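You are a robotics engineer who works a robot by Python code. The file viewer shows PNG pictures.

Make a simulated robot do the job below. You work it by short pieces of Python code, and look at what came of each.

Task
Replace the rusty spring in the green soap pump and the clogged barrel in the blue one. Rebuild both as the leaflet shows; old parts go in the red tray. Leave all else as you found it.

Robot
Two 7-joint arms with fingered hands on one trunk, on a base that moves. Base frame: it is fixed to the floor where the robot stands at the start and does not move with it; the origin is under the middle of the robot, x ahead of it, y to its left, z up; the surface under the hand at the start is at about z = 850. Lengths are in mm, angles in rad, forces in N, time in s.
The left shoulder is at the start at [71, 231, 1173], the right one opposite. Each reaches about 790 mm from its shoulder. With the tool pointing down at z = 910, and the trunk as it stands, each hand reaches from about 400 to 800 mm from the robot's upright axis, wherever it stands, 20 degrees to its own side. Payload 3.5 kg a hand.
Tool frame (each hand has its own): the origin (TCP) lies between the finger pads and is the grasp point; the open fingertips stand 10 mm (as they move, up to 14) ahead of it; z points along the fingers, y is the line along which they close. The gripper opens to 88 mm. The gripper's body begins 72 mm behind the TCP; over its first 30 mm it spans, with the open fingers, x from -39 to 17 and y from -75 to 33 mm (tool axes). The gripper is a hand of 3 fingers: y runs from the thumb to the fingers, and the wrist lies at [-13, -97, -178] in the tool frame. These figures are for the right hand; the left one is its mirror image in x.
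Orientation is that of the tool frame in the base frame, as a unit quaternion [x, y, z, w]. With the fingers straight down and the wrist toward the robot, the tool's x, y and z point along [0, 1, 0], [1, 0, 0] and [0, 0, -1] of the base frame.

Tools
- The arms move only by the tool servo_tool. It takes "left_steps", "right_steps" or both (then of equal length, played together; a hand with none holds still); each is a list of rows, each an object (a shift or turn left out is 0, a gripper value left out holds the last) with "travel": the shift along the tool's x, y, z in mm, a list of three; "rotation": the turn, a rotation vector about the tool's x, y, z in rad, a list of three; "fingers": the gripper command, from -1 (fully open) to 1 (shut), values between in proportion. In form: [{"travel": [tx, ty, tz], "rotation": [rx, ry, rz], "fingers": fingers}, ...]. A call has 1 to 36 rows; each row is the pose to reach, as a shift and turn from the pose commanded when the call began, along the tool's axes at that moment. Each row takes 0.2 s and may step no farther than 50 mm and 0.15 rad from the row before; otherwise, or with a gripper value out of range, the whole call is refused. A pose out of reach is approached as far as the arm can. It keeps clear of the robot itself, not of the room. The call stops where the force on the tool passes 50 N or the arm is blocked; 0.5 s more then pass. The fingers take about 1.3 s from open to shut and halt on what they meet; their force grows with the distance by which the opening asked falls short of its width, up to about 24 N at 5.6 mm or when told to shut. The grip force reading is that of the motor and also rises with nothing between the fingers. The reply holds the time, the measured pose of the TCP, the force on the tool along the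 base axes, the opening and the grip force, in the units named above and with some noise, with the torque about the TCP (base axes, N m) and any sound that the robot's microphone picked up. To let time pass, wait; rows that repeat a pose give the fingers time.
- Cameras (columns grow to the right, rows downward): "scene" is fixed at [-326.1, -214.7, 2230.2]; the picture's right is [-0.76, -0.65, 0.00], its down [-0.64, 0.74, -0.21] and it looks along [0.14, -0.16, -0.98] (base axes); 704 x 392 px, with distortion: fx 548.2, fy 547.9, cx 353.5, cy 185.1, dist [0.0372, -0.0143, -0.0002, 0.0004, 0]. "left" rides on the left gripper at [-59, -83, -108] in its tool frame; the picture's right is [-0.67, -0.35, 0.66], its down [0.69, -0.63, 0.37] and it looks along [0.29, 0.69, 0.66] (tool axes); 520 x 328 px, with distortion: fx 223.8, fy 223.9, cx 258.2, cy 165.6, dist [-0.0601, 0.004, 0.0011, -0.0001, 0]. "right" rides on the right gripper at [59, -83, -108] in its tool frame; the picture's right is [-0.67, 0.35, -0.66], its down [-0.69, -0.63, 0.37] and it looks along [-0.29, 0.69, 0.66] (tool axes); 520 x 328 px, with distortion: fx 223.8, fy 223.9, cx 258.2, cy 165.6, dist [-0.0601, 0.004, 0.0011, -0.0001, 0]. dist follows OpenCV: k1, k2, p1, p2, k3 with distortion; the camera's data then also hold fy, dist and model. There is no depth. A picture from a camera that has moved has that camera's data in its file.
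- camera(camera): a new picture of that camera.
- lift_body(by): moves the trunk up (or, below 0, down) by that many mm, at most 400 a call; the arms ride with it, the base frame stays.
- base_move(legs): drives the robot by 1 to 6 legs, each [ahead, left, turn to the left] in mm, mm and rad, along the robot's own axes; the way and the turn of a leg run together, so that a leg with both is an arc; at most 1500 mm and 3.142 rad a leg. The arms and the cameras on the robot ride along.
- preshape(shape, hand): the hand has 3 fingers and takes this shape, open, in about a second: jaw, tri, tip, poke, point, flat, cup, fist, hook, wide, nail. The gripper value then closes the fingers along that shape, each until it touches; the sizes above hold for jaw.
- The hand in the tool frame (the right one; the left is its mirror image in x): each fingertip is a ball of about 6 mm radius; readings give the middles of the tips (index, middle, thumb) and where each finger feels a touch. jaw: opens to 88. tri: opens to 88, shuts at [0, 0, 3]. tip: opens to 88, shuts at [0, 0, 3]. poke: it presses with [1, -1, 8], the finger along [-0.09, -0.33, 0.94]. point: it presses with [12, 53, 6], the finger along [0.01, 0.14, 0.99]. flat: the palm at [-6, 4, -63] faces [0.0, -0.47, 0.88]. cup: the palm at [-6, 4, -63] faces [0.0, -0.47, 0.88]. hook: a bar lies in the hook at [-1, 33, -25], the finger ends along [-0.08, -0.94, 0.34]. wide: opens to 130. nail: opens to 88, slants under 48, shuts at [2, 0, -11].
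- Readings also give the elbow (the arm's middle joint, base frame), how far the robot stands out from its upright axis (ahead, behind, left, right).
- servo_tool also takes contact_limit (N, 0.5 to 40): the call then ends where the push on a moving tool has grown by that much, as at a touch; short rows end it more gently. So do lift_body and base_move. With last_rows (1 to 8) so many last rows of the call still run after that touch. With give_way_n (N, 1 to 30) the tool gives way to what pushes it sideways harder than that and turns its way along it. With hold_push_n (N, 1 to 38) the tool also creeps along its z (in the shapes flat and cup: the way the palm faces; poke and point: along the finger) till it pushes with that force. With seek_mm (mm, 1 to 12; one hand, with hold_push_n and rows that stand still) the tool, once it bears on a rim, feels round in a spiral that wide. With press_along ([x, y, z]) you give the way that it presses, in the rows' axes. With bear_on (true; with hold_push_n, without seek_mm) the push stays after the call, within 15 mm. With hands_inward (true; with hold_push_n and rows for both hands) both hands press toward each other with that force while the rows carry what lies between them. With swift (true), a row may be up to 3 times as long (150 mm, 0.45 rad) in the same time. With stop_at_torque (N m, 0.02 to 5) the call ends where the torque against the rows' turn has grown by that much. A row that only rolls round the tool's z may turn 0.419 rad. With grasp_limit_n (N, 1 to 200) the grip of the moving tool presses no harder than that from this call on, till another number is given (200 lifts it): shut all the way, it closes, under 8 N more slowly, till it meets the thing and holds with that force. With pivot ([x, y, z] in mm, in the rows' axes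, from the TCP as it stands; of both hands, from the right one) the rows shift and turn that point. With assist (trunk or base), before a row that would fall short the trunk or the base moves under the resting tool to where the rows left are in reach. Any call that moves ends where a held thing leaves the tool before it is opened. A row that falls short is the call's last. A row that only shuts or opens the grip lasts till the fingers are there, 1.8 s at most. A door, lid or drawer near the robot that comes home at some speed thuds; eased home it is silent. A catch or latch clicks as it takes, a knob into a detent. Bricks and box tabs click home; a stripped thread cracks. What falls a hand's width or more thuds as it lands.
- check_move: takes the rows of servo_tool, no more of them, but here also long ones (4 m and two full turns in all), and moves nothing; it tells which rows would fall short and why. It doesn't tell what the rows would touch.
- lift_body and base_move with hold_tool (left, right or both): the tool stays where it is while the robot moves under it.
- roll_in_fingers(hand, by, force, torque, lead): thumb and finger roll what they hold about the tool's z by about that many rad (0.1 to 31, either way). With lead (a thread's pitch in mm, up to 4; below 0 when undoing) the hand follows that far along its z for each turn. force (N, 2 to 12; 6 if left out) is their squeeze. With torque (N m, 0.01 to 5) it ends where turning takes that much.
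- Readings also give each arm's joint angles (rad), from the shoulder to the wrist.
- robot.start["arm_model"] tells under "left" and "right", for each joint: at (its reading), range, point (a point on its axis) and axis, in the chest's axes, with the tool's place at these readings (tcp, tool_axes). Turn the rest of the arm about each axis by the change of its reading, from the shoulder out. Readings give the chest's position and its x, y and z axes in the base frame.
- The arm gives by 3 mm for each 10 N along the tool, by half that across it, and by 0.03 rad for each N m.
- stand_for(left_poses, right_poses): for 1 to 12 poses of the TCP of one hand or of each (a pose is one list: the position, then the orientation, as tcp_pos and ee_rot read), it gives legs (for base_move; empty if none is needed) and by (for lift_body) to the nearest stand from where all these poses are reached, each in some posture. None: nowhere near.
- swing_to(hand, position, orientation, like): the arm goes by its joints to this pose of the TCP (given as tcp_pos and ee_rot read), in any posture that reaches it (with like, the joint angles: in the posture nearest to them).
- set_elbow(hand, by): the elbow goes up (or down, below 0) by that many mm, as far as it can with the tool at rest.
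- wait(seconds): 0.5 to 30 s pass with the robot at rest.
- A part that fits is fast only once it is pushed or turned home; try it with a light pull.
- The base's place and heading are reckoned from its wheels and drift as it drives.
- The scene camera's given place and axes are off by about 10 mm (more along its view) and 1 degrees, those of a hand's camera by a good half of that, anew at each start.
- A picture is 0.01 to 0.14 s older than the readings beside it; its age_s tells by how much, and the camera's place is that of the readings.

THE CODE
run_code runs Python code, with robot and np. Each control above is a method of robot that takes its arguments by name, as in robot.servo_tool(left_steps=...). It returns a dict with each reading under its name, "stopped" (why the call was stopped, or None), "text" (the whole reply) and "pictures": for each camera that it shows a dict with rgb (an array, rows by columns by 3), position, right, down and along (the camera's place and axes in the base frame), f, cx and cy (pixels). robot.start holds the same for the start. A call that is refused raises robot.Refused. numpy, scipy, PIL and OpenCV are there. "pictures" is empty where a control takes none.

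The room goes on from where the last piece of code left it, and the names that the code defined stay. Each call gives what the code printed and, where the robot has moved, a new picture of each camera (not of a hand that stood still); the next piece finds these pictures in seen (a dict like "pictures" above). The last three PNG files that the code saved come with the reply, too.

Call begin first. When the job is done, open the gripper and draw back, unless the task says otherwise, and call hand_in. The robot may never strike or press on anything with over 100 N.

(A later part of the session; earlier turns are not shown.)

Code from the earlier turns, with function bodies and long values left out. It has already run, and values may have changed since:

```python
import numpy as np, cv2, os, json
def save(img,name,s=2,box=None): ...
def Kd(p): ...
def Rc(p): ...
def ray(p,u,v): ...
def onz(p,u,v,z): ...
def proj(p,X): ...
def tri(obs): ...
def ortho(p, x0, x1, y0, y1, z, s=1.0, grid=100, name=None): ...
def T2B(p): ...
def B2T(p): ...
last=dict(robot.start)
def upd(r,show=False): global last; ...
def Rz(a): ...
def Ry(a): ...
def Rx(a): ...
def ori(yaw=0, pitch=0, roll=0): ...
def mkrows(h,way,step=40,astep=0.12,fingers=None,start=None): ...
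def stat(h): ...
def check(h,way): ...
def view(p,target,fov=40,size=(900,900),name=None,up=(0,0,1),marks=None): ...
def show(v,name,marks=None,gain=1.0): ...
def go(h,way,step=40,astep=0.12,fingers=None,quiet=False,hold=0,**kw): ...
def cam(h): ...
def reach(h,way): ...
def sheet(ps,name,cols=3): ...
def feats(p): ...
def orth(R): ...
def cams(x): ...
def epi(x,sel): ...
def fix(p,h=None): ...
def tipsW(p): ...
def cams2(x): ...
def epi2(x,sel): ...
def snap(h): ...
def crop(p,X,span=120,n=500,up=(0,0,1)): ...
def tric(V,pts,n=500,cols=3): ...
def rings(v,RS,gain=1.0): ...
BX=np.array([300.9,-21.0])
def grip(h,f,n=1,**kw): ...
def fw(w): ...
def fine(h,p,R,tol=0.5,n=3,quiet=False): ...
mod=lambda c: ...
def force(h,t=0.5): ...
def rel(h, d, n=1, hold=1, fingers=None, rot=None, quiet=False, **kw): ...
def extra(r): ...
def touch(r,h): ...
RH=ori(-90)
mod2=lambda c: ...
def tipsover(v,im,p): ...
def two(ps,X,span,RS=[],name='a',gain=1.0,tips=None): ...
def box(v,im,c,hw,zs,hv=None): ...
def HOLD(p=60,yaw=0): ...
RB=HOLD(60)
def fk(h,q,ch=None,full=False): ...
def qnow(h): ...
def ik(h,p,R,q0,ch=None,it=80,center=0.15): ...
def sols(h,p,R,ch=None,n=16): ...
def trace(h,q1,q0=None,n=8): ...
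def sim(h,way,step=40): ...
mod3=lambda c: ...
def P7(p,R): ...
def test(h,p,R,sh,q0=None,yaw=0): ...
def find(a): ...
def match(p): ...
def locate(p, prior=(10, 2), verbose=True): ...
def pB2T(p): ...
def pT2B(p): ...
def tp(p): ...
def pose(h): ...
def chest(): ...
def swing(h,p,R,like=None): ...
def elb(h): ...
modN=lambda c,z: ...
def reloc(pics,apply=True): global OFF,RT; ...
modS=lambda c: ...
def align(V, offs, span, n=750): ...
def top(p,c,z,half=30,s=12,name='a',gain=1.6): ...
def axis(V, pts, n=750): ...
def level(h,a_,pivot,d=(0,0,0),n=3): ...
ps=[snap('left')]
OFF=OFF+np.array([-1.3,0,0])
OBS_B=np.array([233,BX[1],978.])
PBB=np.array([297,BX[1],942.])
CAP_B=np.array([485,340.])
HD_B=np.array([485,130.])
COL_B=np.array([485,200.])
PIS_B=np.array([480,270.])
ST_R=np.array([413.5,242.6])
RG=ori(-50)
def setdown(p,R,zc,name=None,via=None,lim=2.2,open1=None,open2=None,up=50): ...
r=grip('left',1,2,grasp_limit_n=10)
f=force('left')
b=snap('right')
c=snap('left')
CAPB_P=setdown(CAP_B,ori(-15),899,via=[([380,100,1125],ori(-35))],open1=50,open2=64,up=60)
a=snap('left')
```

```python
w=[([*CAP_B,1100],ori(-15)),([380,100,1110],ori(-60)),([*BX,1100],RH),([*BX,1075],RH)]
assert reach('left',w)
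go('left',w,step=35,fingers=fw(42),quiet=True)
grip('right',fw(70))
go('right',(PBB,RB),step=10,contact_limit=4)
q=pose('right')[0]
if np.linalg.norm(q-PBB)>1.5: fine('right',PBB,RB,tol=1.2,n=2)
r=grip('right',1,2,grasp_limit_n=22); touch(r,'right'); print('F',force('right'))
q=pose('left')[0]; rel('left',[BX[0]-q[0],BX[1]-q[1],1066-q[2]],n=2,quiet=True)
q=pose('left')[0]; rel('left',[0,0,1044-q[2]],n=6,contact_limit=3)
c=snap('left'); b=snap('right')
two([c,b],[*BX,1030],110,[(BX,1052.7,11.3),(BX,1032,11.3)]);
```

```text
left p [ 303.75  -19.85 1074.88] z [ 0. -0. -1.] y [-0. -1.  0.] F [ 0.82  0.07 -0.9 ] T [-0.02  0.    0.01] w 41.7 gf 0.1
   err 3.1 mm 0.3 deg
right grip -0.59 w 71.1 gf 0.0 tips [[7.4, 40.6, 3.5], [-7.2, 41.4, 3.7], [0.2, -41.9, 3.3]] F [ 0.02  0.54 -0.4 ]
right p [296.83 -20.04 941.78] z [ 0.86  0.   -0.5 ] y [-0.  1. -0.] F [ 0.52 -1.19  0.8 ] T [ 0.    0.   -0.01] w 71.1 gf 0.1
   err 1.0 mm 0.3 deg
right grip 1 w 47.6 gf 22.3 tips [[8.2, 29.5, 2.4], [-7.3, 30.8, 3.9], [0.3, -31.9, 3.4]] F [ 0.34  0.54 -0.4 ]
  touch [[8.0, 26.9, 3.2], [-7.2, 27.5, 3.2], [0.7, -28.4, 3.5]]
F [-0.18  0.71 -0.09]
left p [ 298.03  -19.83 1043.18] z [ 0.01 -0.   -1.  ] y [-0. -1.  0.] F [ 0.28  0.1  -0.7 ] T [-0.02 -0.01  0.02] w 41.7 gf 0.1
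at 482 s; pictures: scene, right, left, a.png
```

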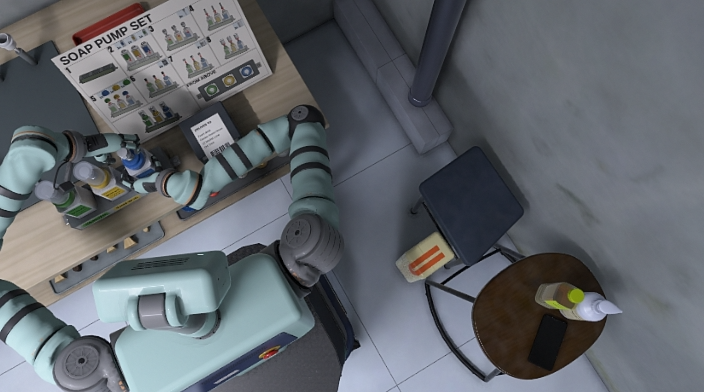

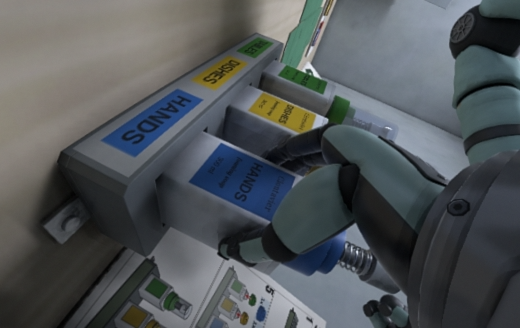

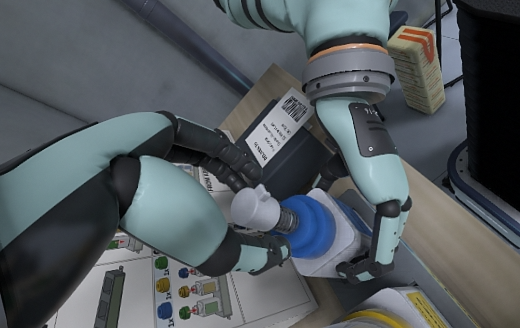

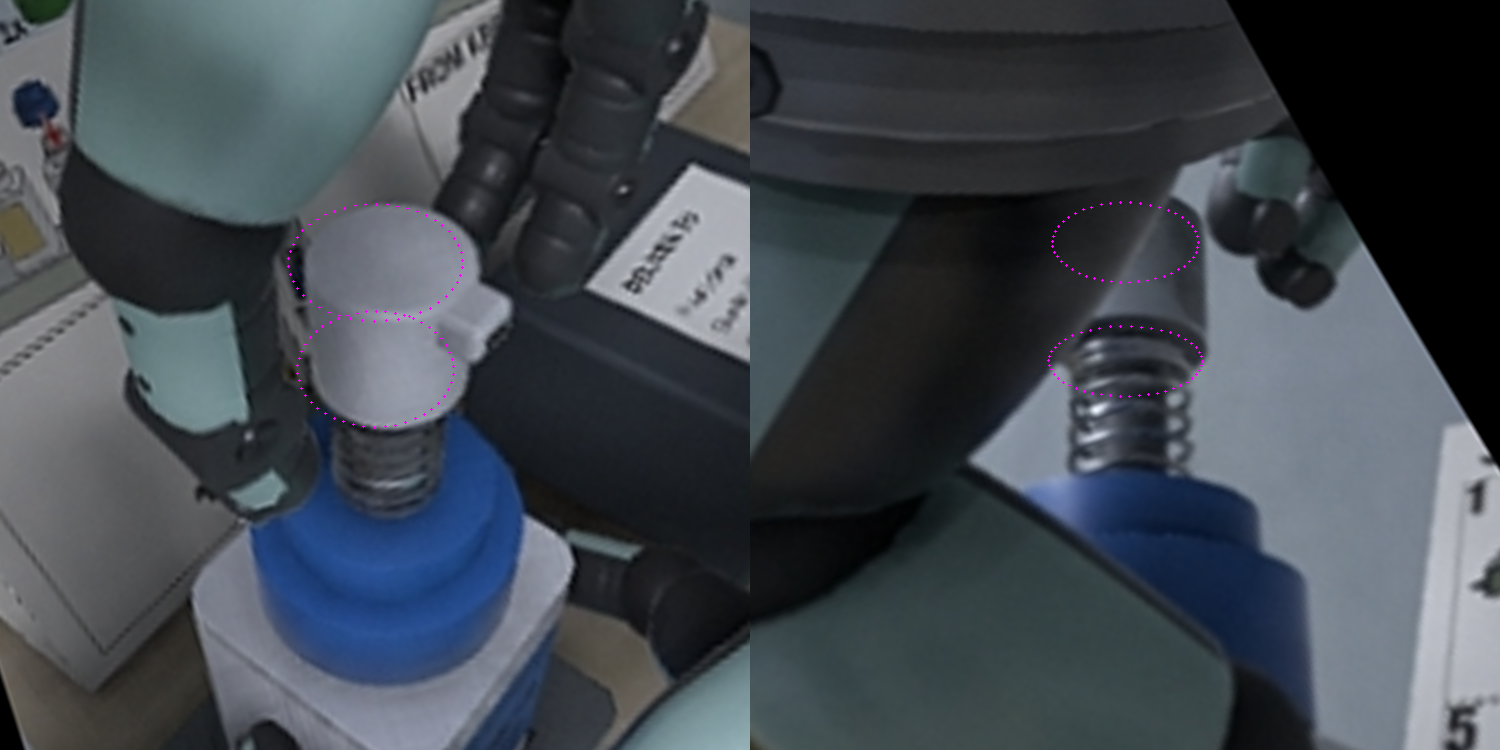

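```python
rel('left',[0.7,-1,0],n=1,quiet=True)
r=grip('left',1,2,grasp_limit_n=14); touch(r,'left'); print('F',force('left'))
rel('left',[0,0,14],n=5,quiet=True)
for i in range(10):
    r=rel('left',[0,0,2.2],n=1,quiet=True); f=force('left'); print(pose('left')[0],f,last['left_grip_width'],r.get('left_touch'))
    if f[2]<-16 or 'pop' in r['text'] or (i>4 and abs(f[2])<0.6): break
c=snap('left'); b=snap('right')
two([c,b],[*BX,1040],120,[]);
```

```text
left grip 1 w 15.4 gf 14.0 tips [[-6.3, 9.4, 3.0], [7.8, 15.1, 2.0], [-0.3, -13.2, 1.7]] F [ 0.14 -1.01 -0.5 ]
  touch [[-4.2, 8.3, 2.8], [6.9, 10.7, 3.1], [0.8, -10.1, 1.6]]
F [0.11 0.21 0.25]
[ 297.56  -20.31 1058.78] [-0.14 -0.41 -0.4 ] 15.3 [[-4.0, 8.2, 3.3], [6.5, 11.5, 2.9], [1.2, -10.5, 2.7]]
[ 297.62  -19.87 1061.28] [-0.58  0.43 -3.51] 14.7 [[-3.3, 8.6, 3.4], [6.6, 11.0, 3.7], [0.9, -9.5, 1.9]]
[ 298.61  -21.22 1061.28] [-0.85  0.46 -5.61] 14.2 [[-4.6, 7.8, 2.9], [6.5, 10.5, 2.9], [0.6, -9.7, 2.4]]
[ 297.08  -19.85 1064.68] [-0.63 -0.31 -7.74] 14.1 [[-3.7, 8.3, 2.4], [7.4, 10.9, 3.1], [0.7, -10.1, 2.1]]
[ 298.48  -20.84 1064.88] [-0.89  0.01 -7.68] 14.1 [[-4.0, 8.9, 3.3], [7.0, 10.8, 3.0], [1.4, -9.7, 1.4]]
[ 297.82  -21.07 1067.28] [-0.47  0.47 -8.08] 14.1 [[-3.9, 8.1, 3.3], [7.2, 10.5, 2.7], [0.8, -9.9, 2.1]]
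  > heard: pop
[ 298.17  -21.16 1072.38] [0.11 0.1  0.23] 14.8 [[-4.1, 7.4, 3.3], [6.6, 10.6, 2.8], [1.2, -10.2, 2.4]]
at 495 s; pictures: scene, left, a.png
```

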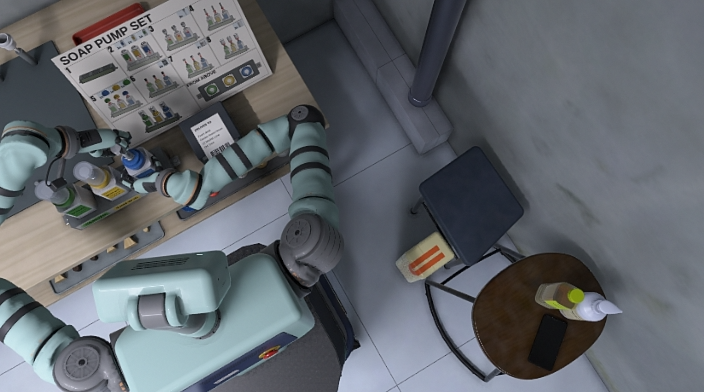

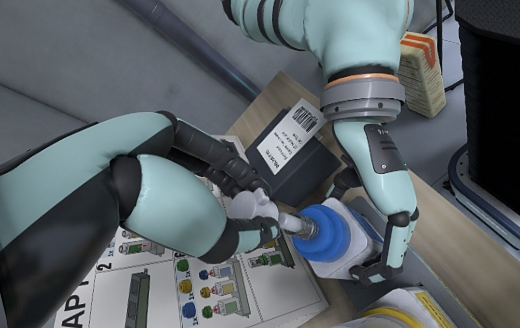

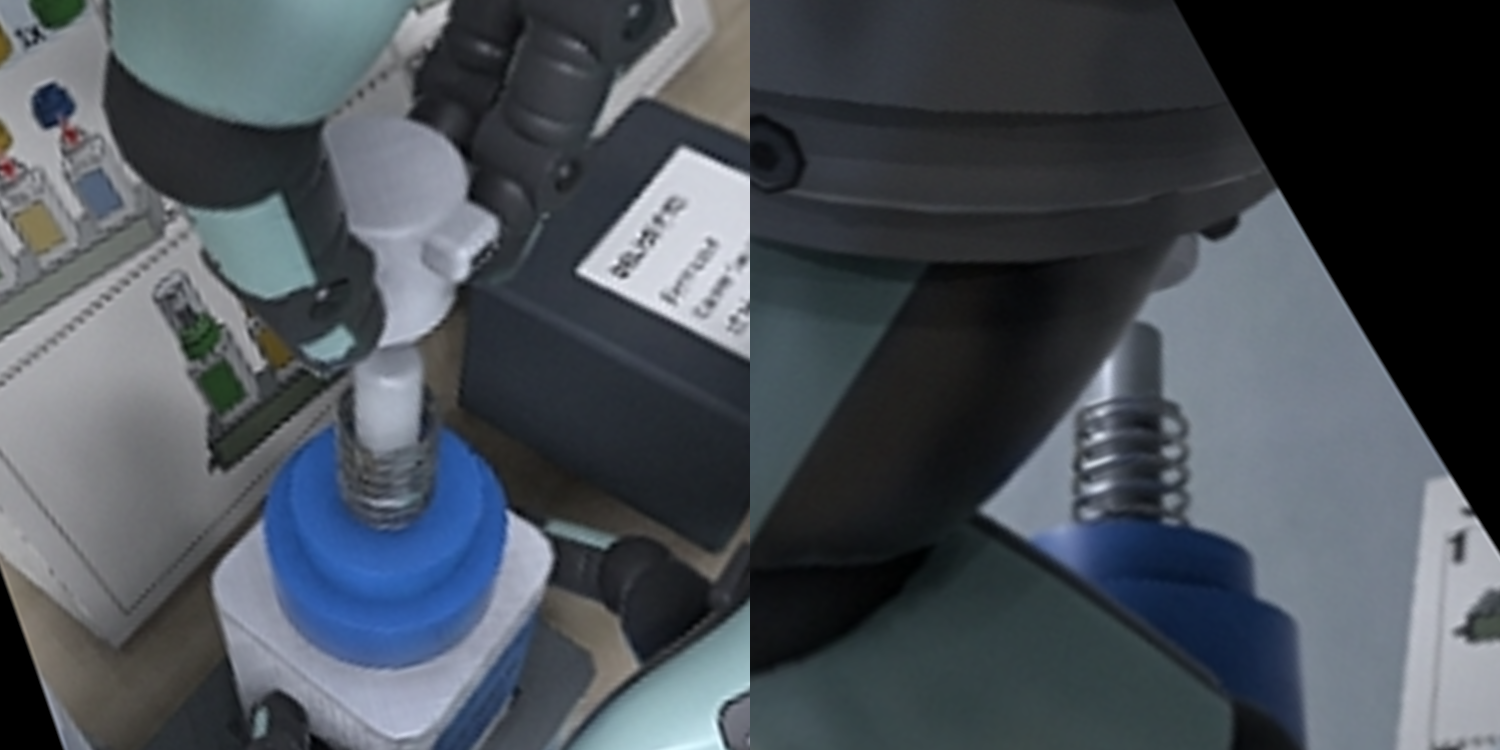

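```python
grip('left',1,1,grasp_limit_n=10)
rel('left',[0,0,15],n=3,quiet=True)
grip('right',fw(70)); go('right',(OBS_B,RB),step=15,quiet=True); grip('right',fw(14))
c=snap('left'); b=snap('right'); two([c,b],[*BX,1055],120,[],'b')
HDB_P=setdown(HD_B,ori(-35),871,via=[([*BX,1110],RH),([400,70,1110],ori(-50))],open1=30,open2=42,up=42)
a=snap('left'); top(a,HD_B,879);
```

```text
left grip 1 w 14.1 gf 10.3 tips [[-8.4, 8.8, 3.7], [7.8, 13.9, 2.8], [0.6, -13.5, 2.0]] F [-0.23  0.34  0.3 ]
right grip -0.59 w 72.4 gf 0.1 tips [[7.7, 41.2, 3.9], [-7.6, 41.4, 3.0], [-0.1, -41.5, 2.8]] F [-1.01  0.18 -0.6 ]
right grip 0.68 w 15.3 gf 0.1 tips [[6.4, 10.1, 2.2], [-7.5, 9.7, 2.6], [0.2, -11.8, 1.2]] F [0.24 0.83 0.2 ]
STOPPED: stopped in row 12 (left hand): the force on the tool changed by as much as was asked; the commanded pose now lies on the row's line, as far along as the tool got
left p [485.43 129.05 867.28] z [-0.  0. -1.] y [ 0.82 -0.58 -0.  ] F [-0.03 -0.22  0.6 ] T [-0.01  0.03  0.01] w 13.6 gf 10.3
[ 0.07 -0.18  0.53]
left grip 0.32 w 28.9 gf 0.1 tips [[-7.2, 21.7, 3.6], [6.9, 20.7, 2.5], [0.0, -22.0, 3.2]] F [-0.19 -0.07  0.  ]
left grip 0.05 w 40.6 gf 0.0 tips [[-7.1, 26.2, 2.5], [7.5, 26.3, 2.9], [0.6, -28.3, 3.0]] F [ 0.28  0.42 -0.3 ]
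at 515 s; pictures: scene, right, left, b.png, a.png
```

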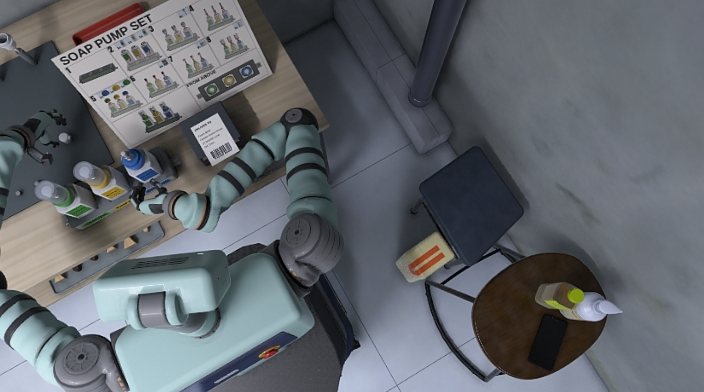

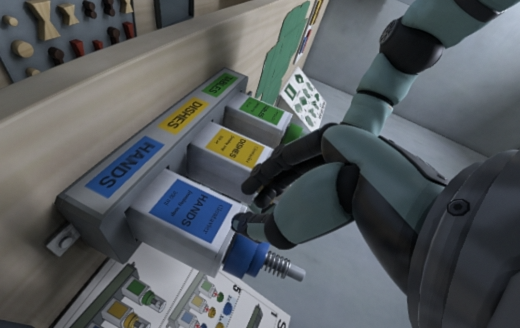

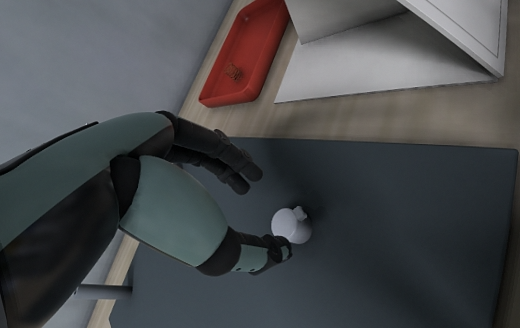

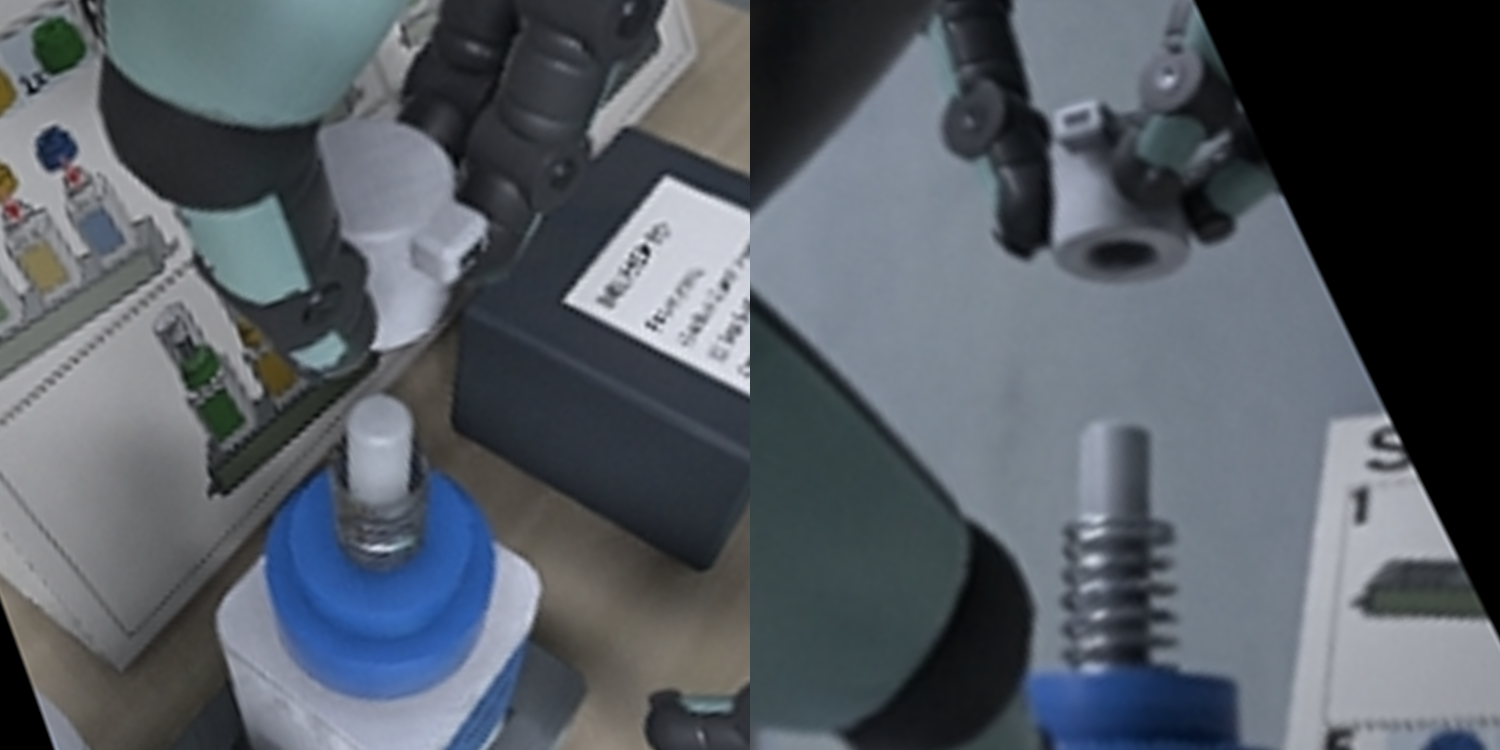

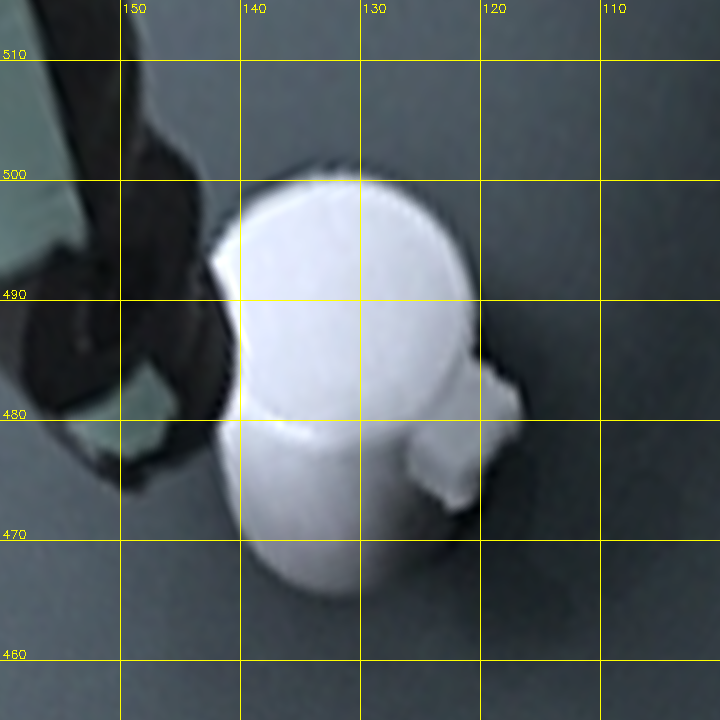

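```python
RS_=ori(-60)
w=[([*HD_B,1095],ori(-35)),([400,70,1105],ori(-50)),([*BX,1100],RS_),([*BX,1070],RS_)]
go('left',w,step=35,fingers=fw(36),quiet=True)
tgt=BX+np.array([-0.5,0.5])
q=pose('left')[0]; rel('left',[*(tgt-q[:2]),1058-q[2]],n=2,quiet=True)
q=pose('left')[0]; rel('left',[*(tgt-q[:2]),1023-q[2]],n=8,contact_limit=3)
r=grip('left',1,2,grasp_limit_n=6); touch(r,'left'); print(force('left'))
r=rel('left',[0,0,55],n=12); touch(r,'left')
c=snap('left'); b=snap('right'); two([c,b],[*BX,1055],110,[],'b')
w=[([*BX,1100],RS_),([400,100,1100],RS_),([*ST_R,1080],RS_),([*ST_R,910],RS_)]
assert reach('left',w)
go('left',w,step=35,quiet=True); fine('left',np.array([*ST_R,897]),RS_,tol=1.2,n=2)
c=snap('left'); t=c['tool'][0]
V=two([c],[*ST_R,875],60,[(ST_R,869,5.7),(ST_R,858,5.7),(t,t[2]-16.5,8.7)],gain=1.8);
```

```text
left p [ 301.77  -18.74 1072.38] z [-0.   -0.01 -1.  ] y [ 0.51 -0.86  0.01] F [ 0.27  0.73 -0.6 ] T [0.   0.   0.04] w 35.4 gf 0.0
   err 3.4 mm 0.6 deg
left p [ 299.19  -21.34 1021.68] z [-0.   -0.01 -1.  ] y [ 0.51 -0.86  0.01] F [ 0.53  0.29 -0.4 ] T [ 0.02 -0.03 -0.01] w 35.4 gf 0.0
left grip 1 w 11.7 gf 4.5 tips [[-7.8, 9.7, 3.3], [7.9, 11.1, 2.3], [-0.8, -13.1, 2.7]] F [ 0.28  0.1  -0.1 ]
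  touch [[-5.8, 8.3, 2.6], [6.4, 8.2, 3.6], [-1.8, -8.0, 3.3]]
[0.08 0.24 0.17]
left p [ 300.13  -20.69 1075.98] z [-0.   -0.01 -1.  ] y [ 0.51 -0.86  0.01] F [ 0.83 -0.24  0.5 ] T [ 0.02 -0.03 -0.01] w 10.7 gf 4.5
  touch [[-4.5, 8.2, 3.6], [6.2, 8.2, 3.1], [-0.9, -8.1, 2.8]]
left p [412.56 241.31 912.88] z [ 0.    0.01 -1.  ] y [ 0.5  -0.87 -0.  ] F [ 0.42 -0.28  1.1 ] T [-0.03  0.02 -0.03] w 9.8 gf 4.8
   err 3.3 mm 0.3 deg
left p [414.01 241.39 896.48] z [ 0.    0.01 -1.  ] y [ 0.51 -0.86 -0.  ] F [ 0.17 -1.1   0.1 ] T [ 0.02  0.01 -0.01] w 9.8 gf 4.0
at 533 s; pictures: scene, left, b.png, a.png
```

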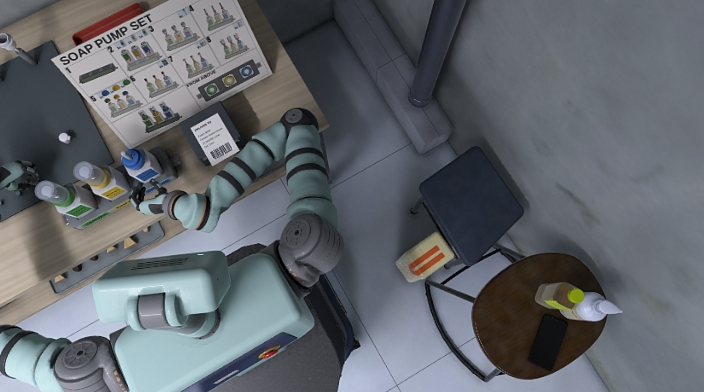

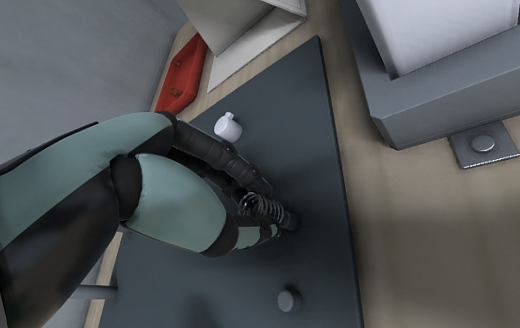

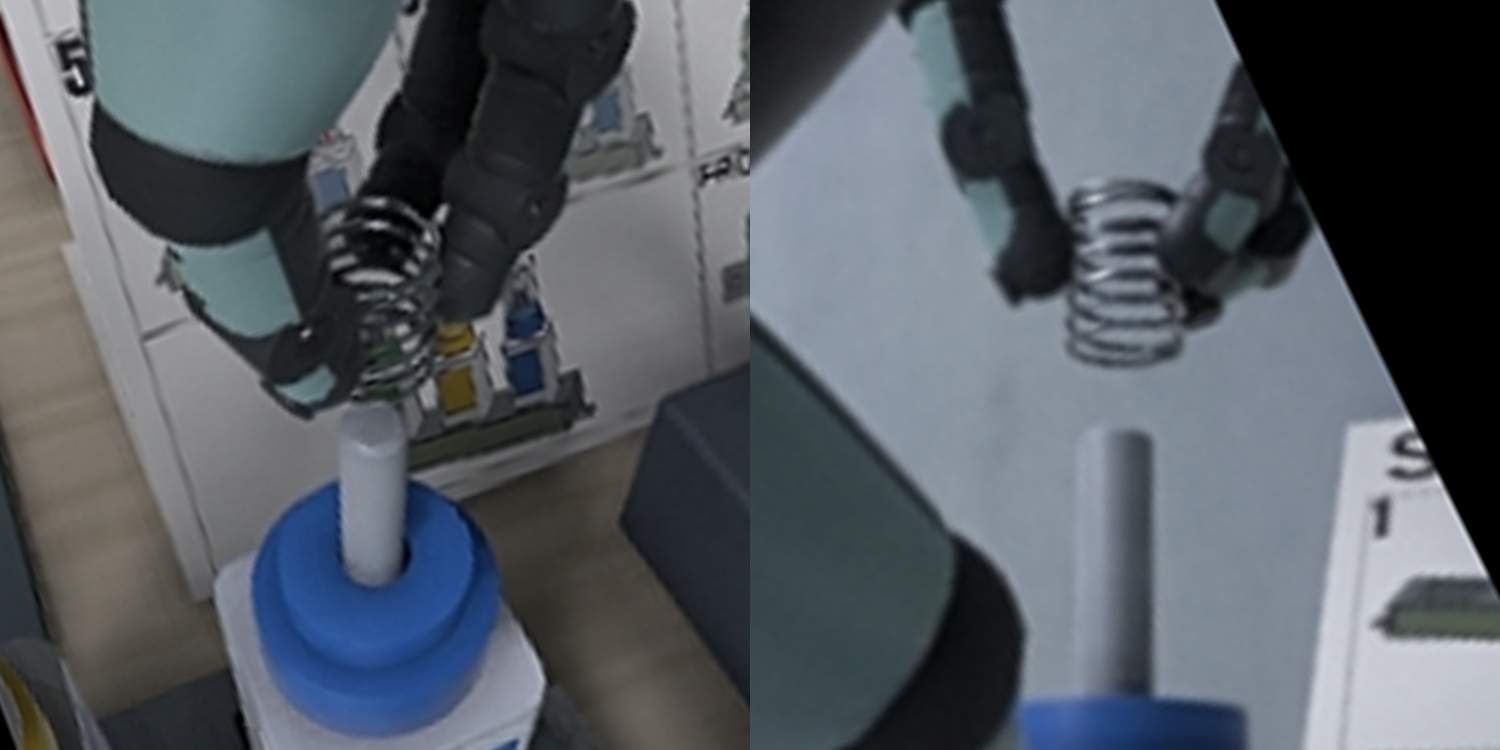

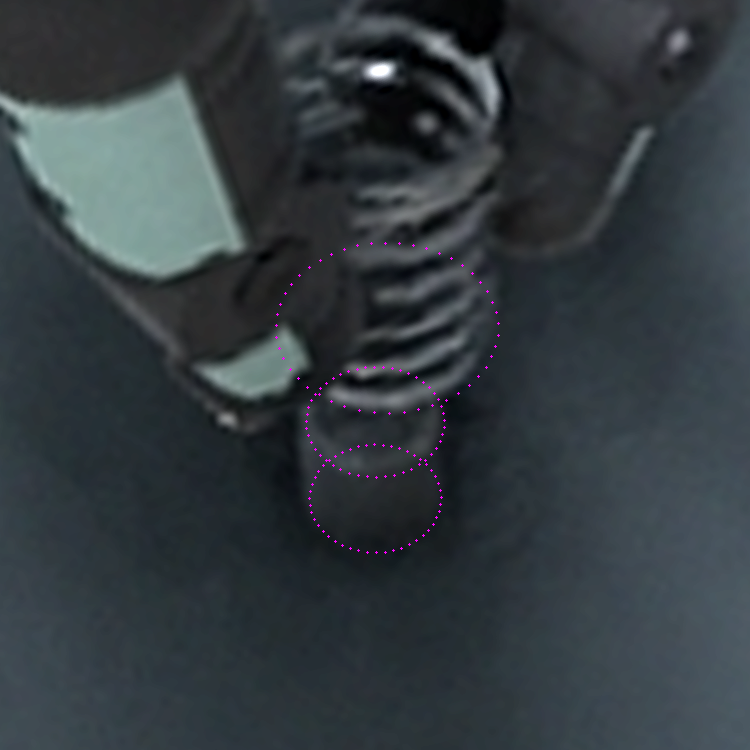

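```python
def shiftdown(h,d,dz,step=1.0,lim=2,**kw):
    p,R=pose(h)
    rows=[{'travel':[float(x) for x in R.T@np.array([d[0],d[1],-z])]} for z in np.r_[0,0,np.arange(step,dz+0.01,step)]]
    r=upd(robot.servo_tool(**{h+'_steps':rows},contact_limit=lim,**kw)); extra(r); stat(h); print('  F',force(h)); return r
r=shiftdown('left',[0,1.1],27,1.0,2)
c=snap('left'); t=c['tool'][0]
V=two([c],[*ST_R,870],60,[(ST_R,858,8.7)],gain=1.8);
```

```text
STOPPED: stopped in row 27 (left hand): the force on the tool changed by as much as was asked; the commanded pose now lies on the row's line, as far along as the tool got
left p [416.48 243.42 874.28] z [ 0.    0.01 -1.  ] y [ 0.51 -0.86 -0.  ] F [-0.88 -0.2   0.1 ] T [-0.   -0.02  0.  ] w 11.1 gf 3.8
  F [-1.04 -0.39  0.57]
at 540 s; pictures: scene, left, a.png
```

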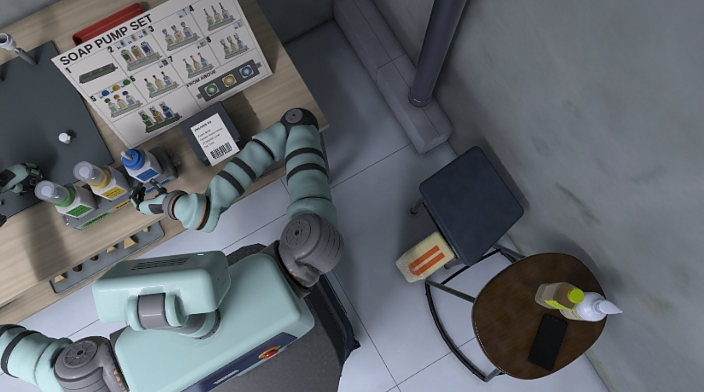

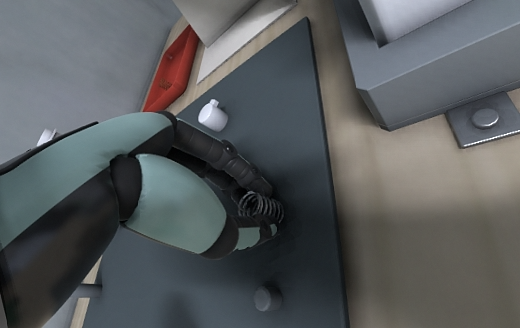

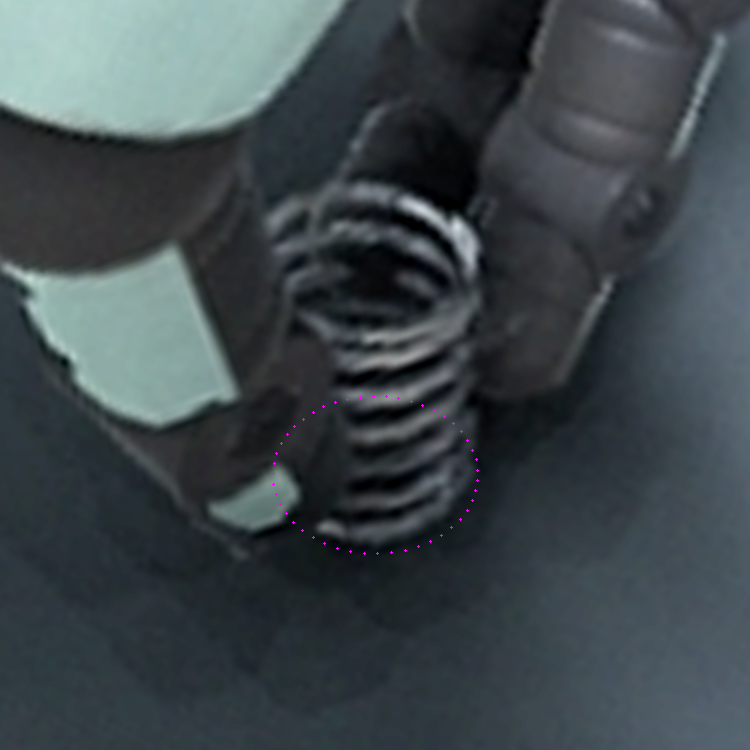

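```python
SPB_P=pose('left')[0].copy()
grip('left',fw(34)); rel('left',[0,0,35],n=5,quiet=True)
a=snap('left'); two([a],[*ST_R,870],70,[(ST_R,858,8.7),(ST_R,881,8.7)],'b',gain=1.6); picSPB=a
OBS2=np.array([215,BX[1]+5,965.])
if reach('right',[(OBS2,RB)]): go('right',(OBS2,RB),step=10)
RC=ori(-45)
w=[([*ST_R,1095],RS_),([400,100,1100],ori(-50)),([*BX,1100],RC),([*BX,1065],RC)]
print(reach('left',w+[([*BX,993],RC),([*BX,993],ori(25))]))
go('left',w,step=35,fingers=fw(62),quiet=True)
q=pose('left')[0]; rel('left',[*(tgt-q[:2]),1030-q[2]],n=5,quiet=True,contact_limit=3)
q=pose('left')[0]; rel('left',[*(tgt-q[:2]),993-q[2]],n=10,contact_limit=3)
c=snap('left'); b=snap('right'); two([c,b],[*BX,1005],130,[(BX,996,23.5),(BX,979,23.5)]);
```

```text
left grip 0.23 w 32.6 gf 0.0 tips [[-7.1, 23.0, 2.0], [7.9, 23.3, 3.1], [1.3, -23.2, 2.7]] F [ 0.13 -0.38  0.2 ]
right p [214.2  -16.37 964.68] z [ 0.86  0.   -0.5 ] y [-0.  1. -0.] F [-0.25  0.12  0.5 ] T [-0.01  0.04 -0.03] w 14.9 gf 0.0
   err 0.9 mm 0.2 deg
True
left p [ 300.68  -21.98 1068.08] z [-0. -0. -1.] y [ 0.71 -0.71  0.  ] F [-0.38 -0.13  0.  ] T [ 0.03 -0.01  0.  ] w 63.0 gf 0.0
   err 3.2 mm 0.3 deg
left p [299.49 -18.58 992.88] z [-0. -0. -1.] y [ 0.71 -0.71  0.  ] F [ 0.88  0.2  -0.1 ] T [0.01 0.01 0.02] w 63.0 gf 0.1
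at 553 s; pictures: scene, right, left, b.png, a.png
```

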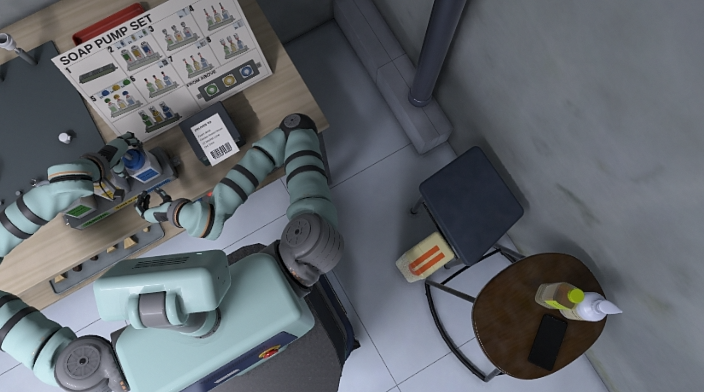

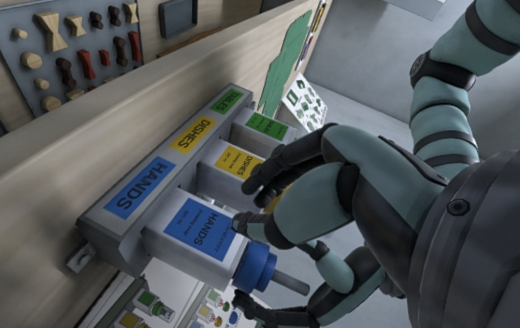

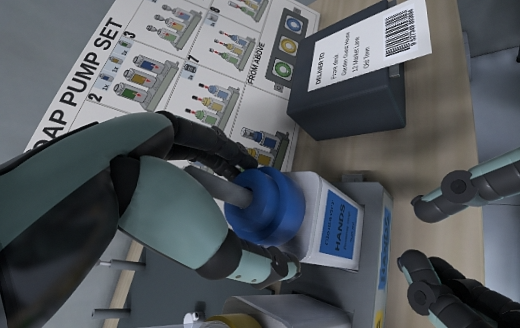

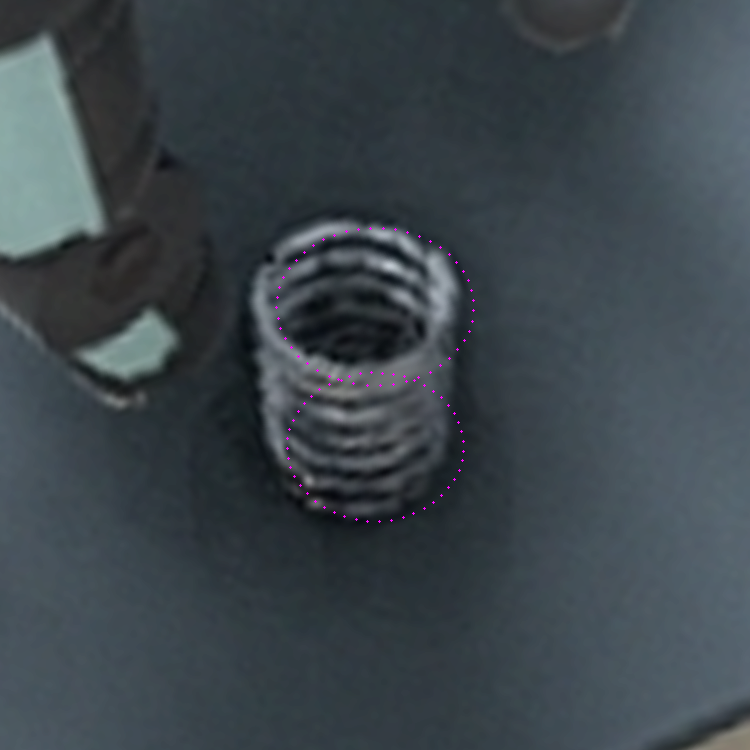

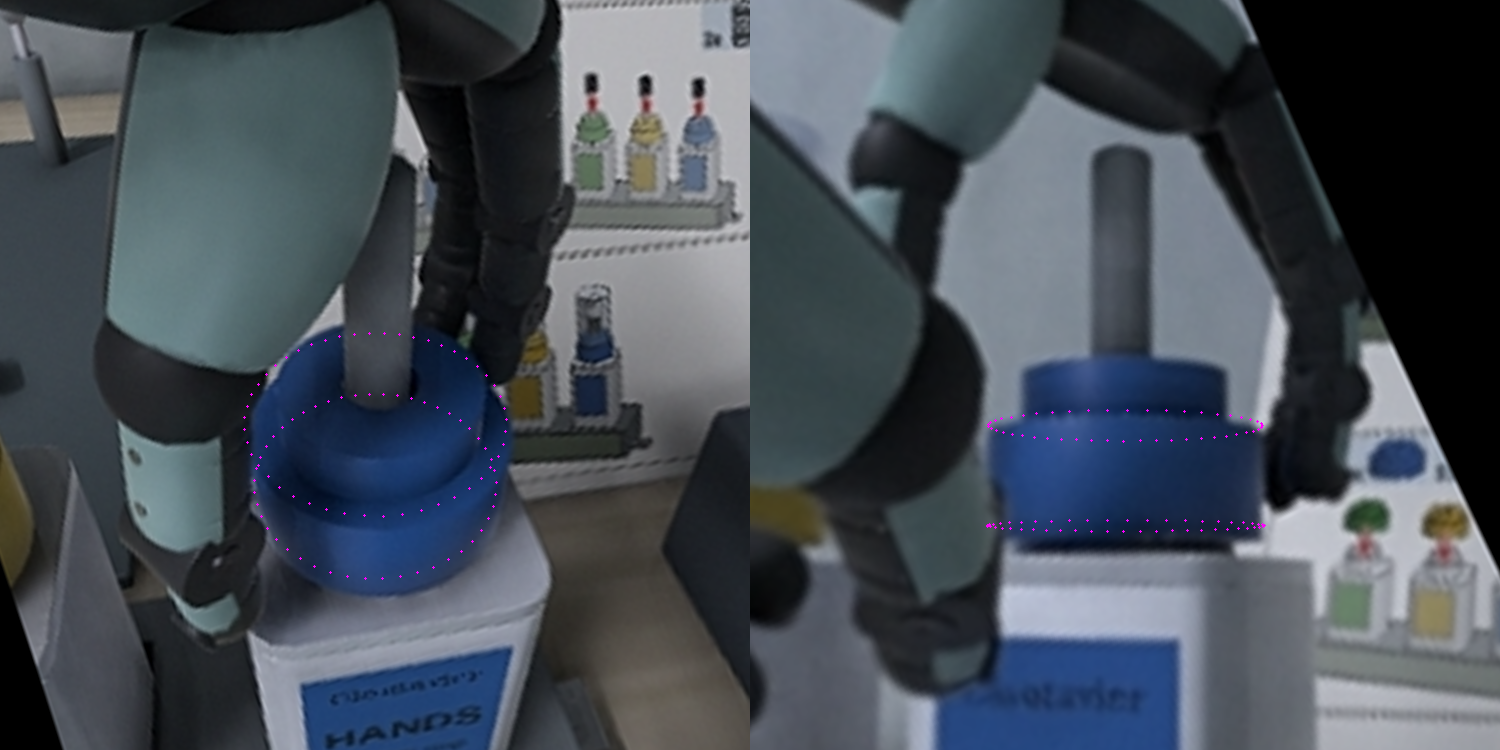

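```python
picREF=b
rel('left',[0.7,-2,0],n=1,quiet=True)
r=grip('left',1,2,grasp_limit_n=22); touch(r,'left'); print(force('left'))
def yawof(h='left'):
    R=pose(h)[1]; return np.degrees(np.arctan2(R[1,1],R[0,1]))
def turn(deg,dz=0,n=None,hold=0,piv=(0,-1.2,0),**kw):
    n=n or max(1,int(np.ceil(abs(deg)/6)))
    rows=[{'travel':[0,0,float(-dz*i/n)],'rotation':[0,0,float(-np.radians(deg)*i/n)]} for i in range(1,n+1)]
    rows+=[rows[-1]]*hold
    if piv is not None: kw['pivot']=list(piv)
    r=upd(robot.servo_tool(left_steps=rows,**kw)); extra(r)
    print('yaw %.1f'%yawof(),'p',pose('left')[0],'F',B2T(last['left_ft_force']),'T',B2T(last['left_ft_torque']),'w',last['left_grip_width'])
    return r
for i in range(5):
    r=turn(4,n=1,hold=1)
    if abs(last['left_ft_torque'][2])>0.9: break
touch(r,'left')
c=snap('left'); b=snap('right'); two([c,b],[*BX,985],150,[(BX,996,23.5),(BX,976.5,23.5)]);
```

```text
left grip 1 w 35.2 gf 21.7 tips [[-7.0, 25.2, 3.6], [7.1, 24.9, 2.6], [-1.0, -27.0, 2.7]] F [-0.57 -0.2   0.3 ]
  touch [[-5.6, 23.0, 2.6], [7.1, 22.2, 3.3], [0.9, -23.0, 3.2]]
[-0.18 -0.43 -0.05]
yaw -41.1 p [300.27 -19.58 992.38] F [ 0.99 -0.4   0.3 ] T [-0.01 -0.   -0.08] w 34.3
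yaw -37.6 p [300.26 -19.26 992.28] F [ 1.51 -1.59  1.2 ] T [-0.05 -0.05 -0.24] w 33.8
yaw -33.8 p [300.33 -19.45 992.28] F [ 0.51 -0.56 -0.6 ] T [ 0.   -0.03 -0.29] w 34.0
yaw -29.6 p [300.52 -19.39 992.38] F [ 1.2  -0.11  0.4 ] T [-0.01 -0.06 -0.23] w 34.4
yaw -25.3 p [300.68 -19.54 992.18] F [0.3  0.95 0.4 ] T [-0.    0.01 -0.1 ] w 34.4
  touch [[-5.9, 22.3, 2.3], [8.4, 20.4, 3.2], [-1.9, -23.8, 2.9]]
at 560 s; pictures: scene, left, a.png
```

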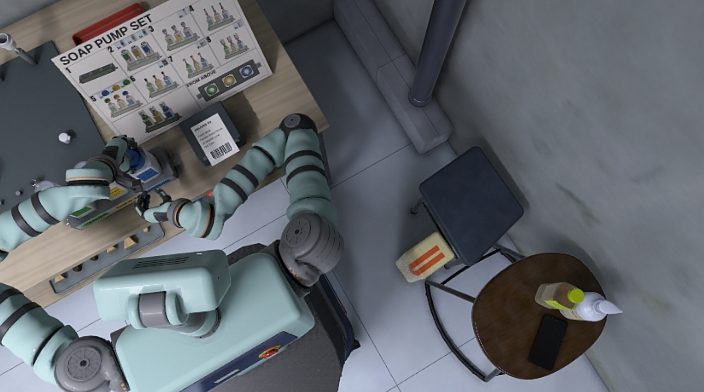

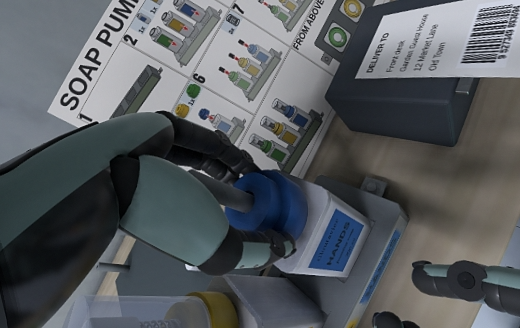

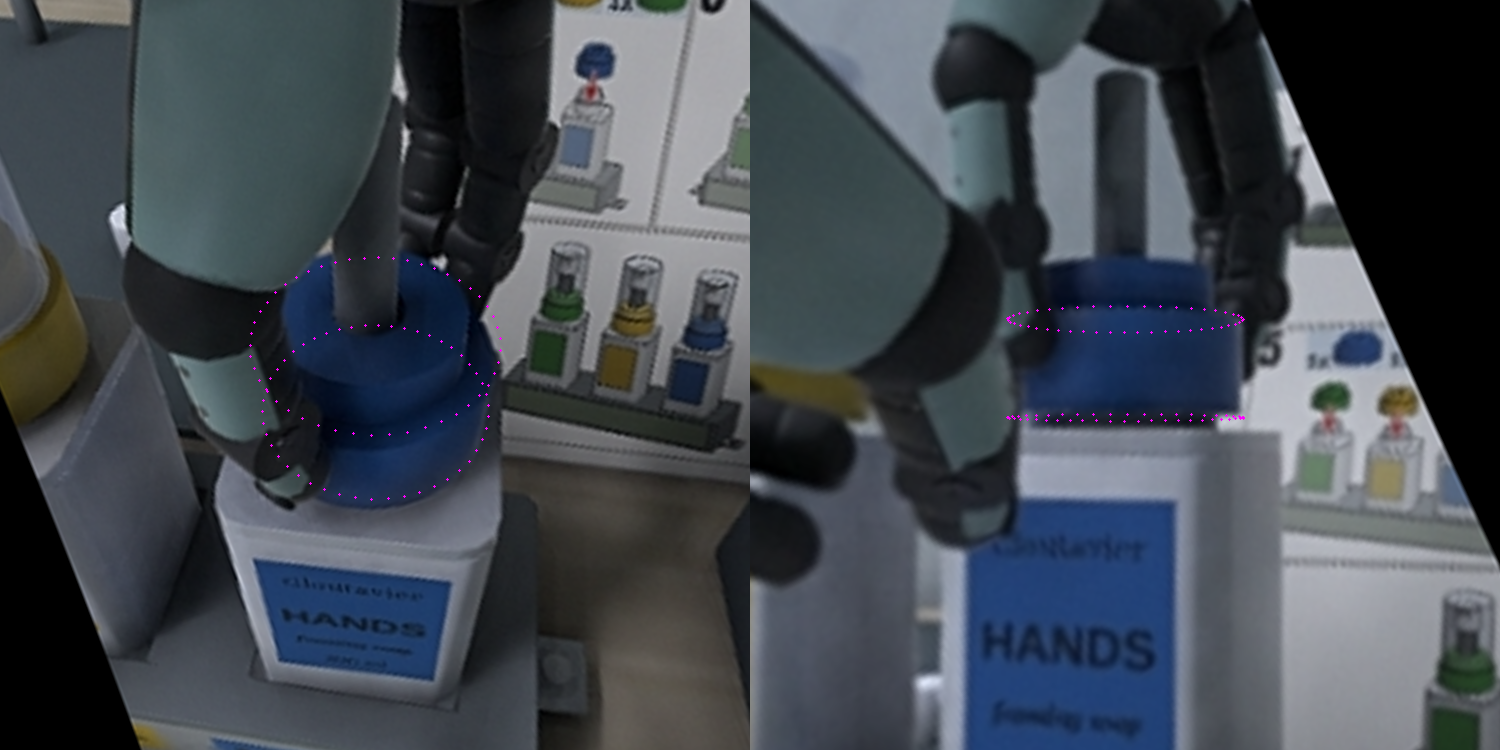

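```python
CT=np.array([300.3,-19.8]); total=20.; LOG=[]
def recenter(yaw,z,c=CT):
    p,R=pose('left'); rows=mkrows('left',[(np.array([*c,z]),ori(yaw))],20,0.14); rows+=[rows[-1]]
    r=upd(robot.servo_tool(left_steps=rows)); extra(r)
def pulltest(dz=4):
    z0=pose('left')[0][2]
    rel('left',[0,0,dz],n=2,quiet=True); f=force('left',1); z1=pose('left')[0][2]
    print('   pull: z %.1f->%.1f F'%(z0,z1),f); return f[2]
grip('left',1,1,grasp_limit_n=12)
y0=yawof(); turn(25-y0,0.4); total+=yawof()-y0
LOG.append(snap('right'))
for k in range(3):
    grip('left',fw(60)); recenter(-45,993+total/360*3)
    grip('left',1,1); y0=yawof(); turn(70,0.6); total+=yawof()-y0; print('total',total)
    LOG.append(snap('right'))
    fz=pulltest()
    if fz>-0.45: print('free?'); break
    rel('left',[0,0,-4],n=2,quiet=True)
sheet([rings(crop(p,[*BX,985],70,500),[(BX,976.5,23.5)]) for p in [picREF]+LOG+[snap('right')]],'a')
```

```text
left grip 1 w 35.7 gf 13.4 tips [[-8.4, 24.9, 2.9], [8.6, 23.8, 2.9], [-1.3, -27.9, 3.9]] F [-0.36 -1.08  0.  ]
yaw 24.8 p [301.01 -18.37 993.08] F [ 1.2  -0.11  1.2 ] T [ 0.05 -0.02 -0.02] w 37.3
left grip -0.36 w 60.9 gf 0.2 tips [[-7.6, 36.2, 4.4], [8.0, 36.4, 3.2], [-0.3, -36.4, 2.7]] F [-0.29  0.53 -0.1 ]
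left grip 1 w 38.7 gf 12.2 tips [[-6.8, 24.2, 3.8], [8.4, 25.5, 2.6], [0.4, -27.5, 2.2]] F [ 0.48 -0.47  0.2 ]
yaw 25.1 p [301.06 -19.41 994.98] F [ 0.17 -0.79  1.3 ] T [ 0.04 -0.01 -0.03] w 37.8
total 139.58056609326746
   pull: z 994.9->996.9 F [-0.16 -0.24 -0.66]
left grip -0.36 w 60.0 gf 0.0 tips [[-8.0, 35.9, 2.2], [7.1, 36.3, 3.5], [0.6, -36.9, 3.1]] F [-0.39  0.5  -0.5 ]
left grip 1 w 40.1 gf 11.9 tips [[-7.4, 25.6, 3.3], [6.8, 25.5, 2.8], [0.5, -27.6, 3.4]] F [-0.85 -0.61  0.3 ]
yaw 25.2 p [301.   -20.17 995.78] F [1.89 0.66 0.1 ] T [ 0.03 -0.08 -0.03] w 38.0
total 209.5657984963369
   pull: z 996.0->1000.3 F [ 0.35 -0.12 -0.54]
left grip -0.36 w 61.3 gf 0.0 tips [[-7.5, 35.6, 3.7], [8.1, 35.7, 4.0], [0.5, -37.1, 3.0]] F [-0.74  0.91 -0.2 ]
left grip 1 w 38.8 gf 11.8 tips [[-6.6, 24.7, 3.1], [6.7, 24.9, 3.7], [-0.2, -28.6, 3.1]] F [-0.51  0.25  0.3 ]
yaw 24.8 p [299.13 -17.23 995.58] F [0.41 0.35 0.7 ] T [ 0.02  0.05 -0.05] w 38.4
total 279.50255310318744
   pull: z 995.5->999.6 F [-0.55 -0.29 -0.74]
at 600 s; pictures: scene, left, a.png
```

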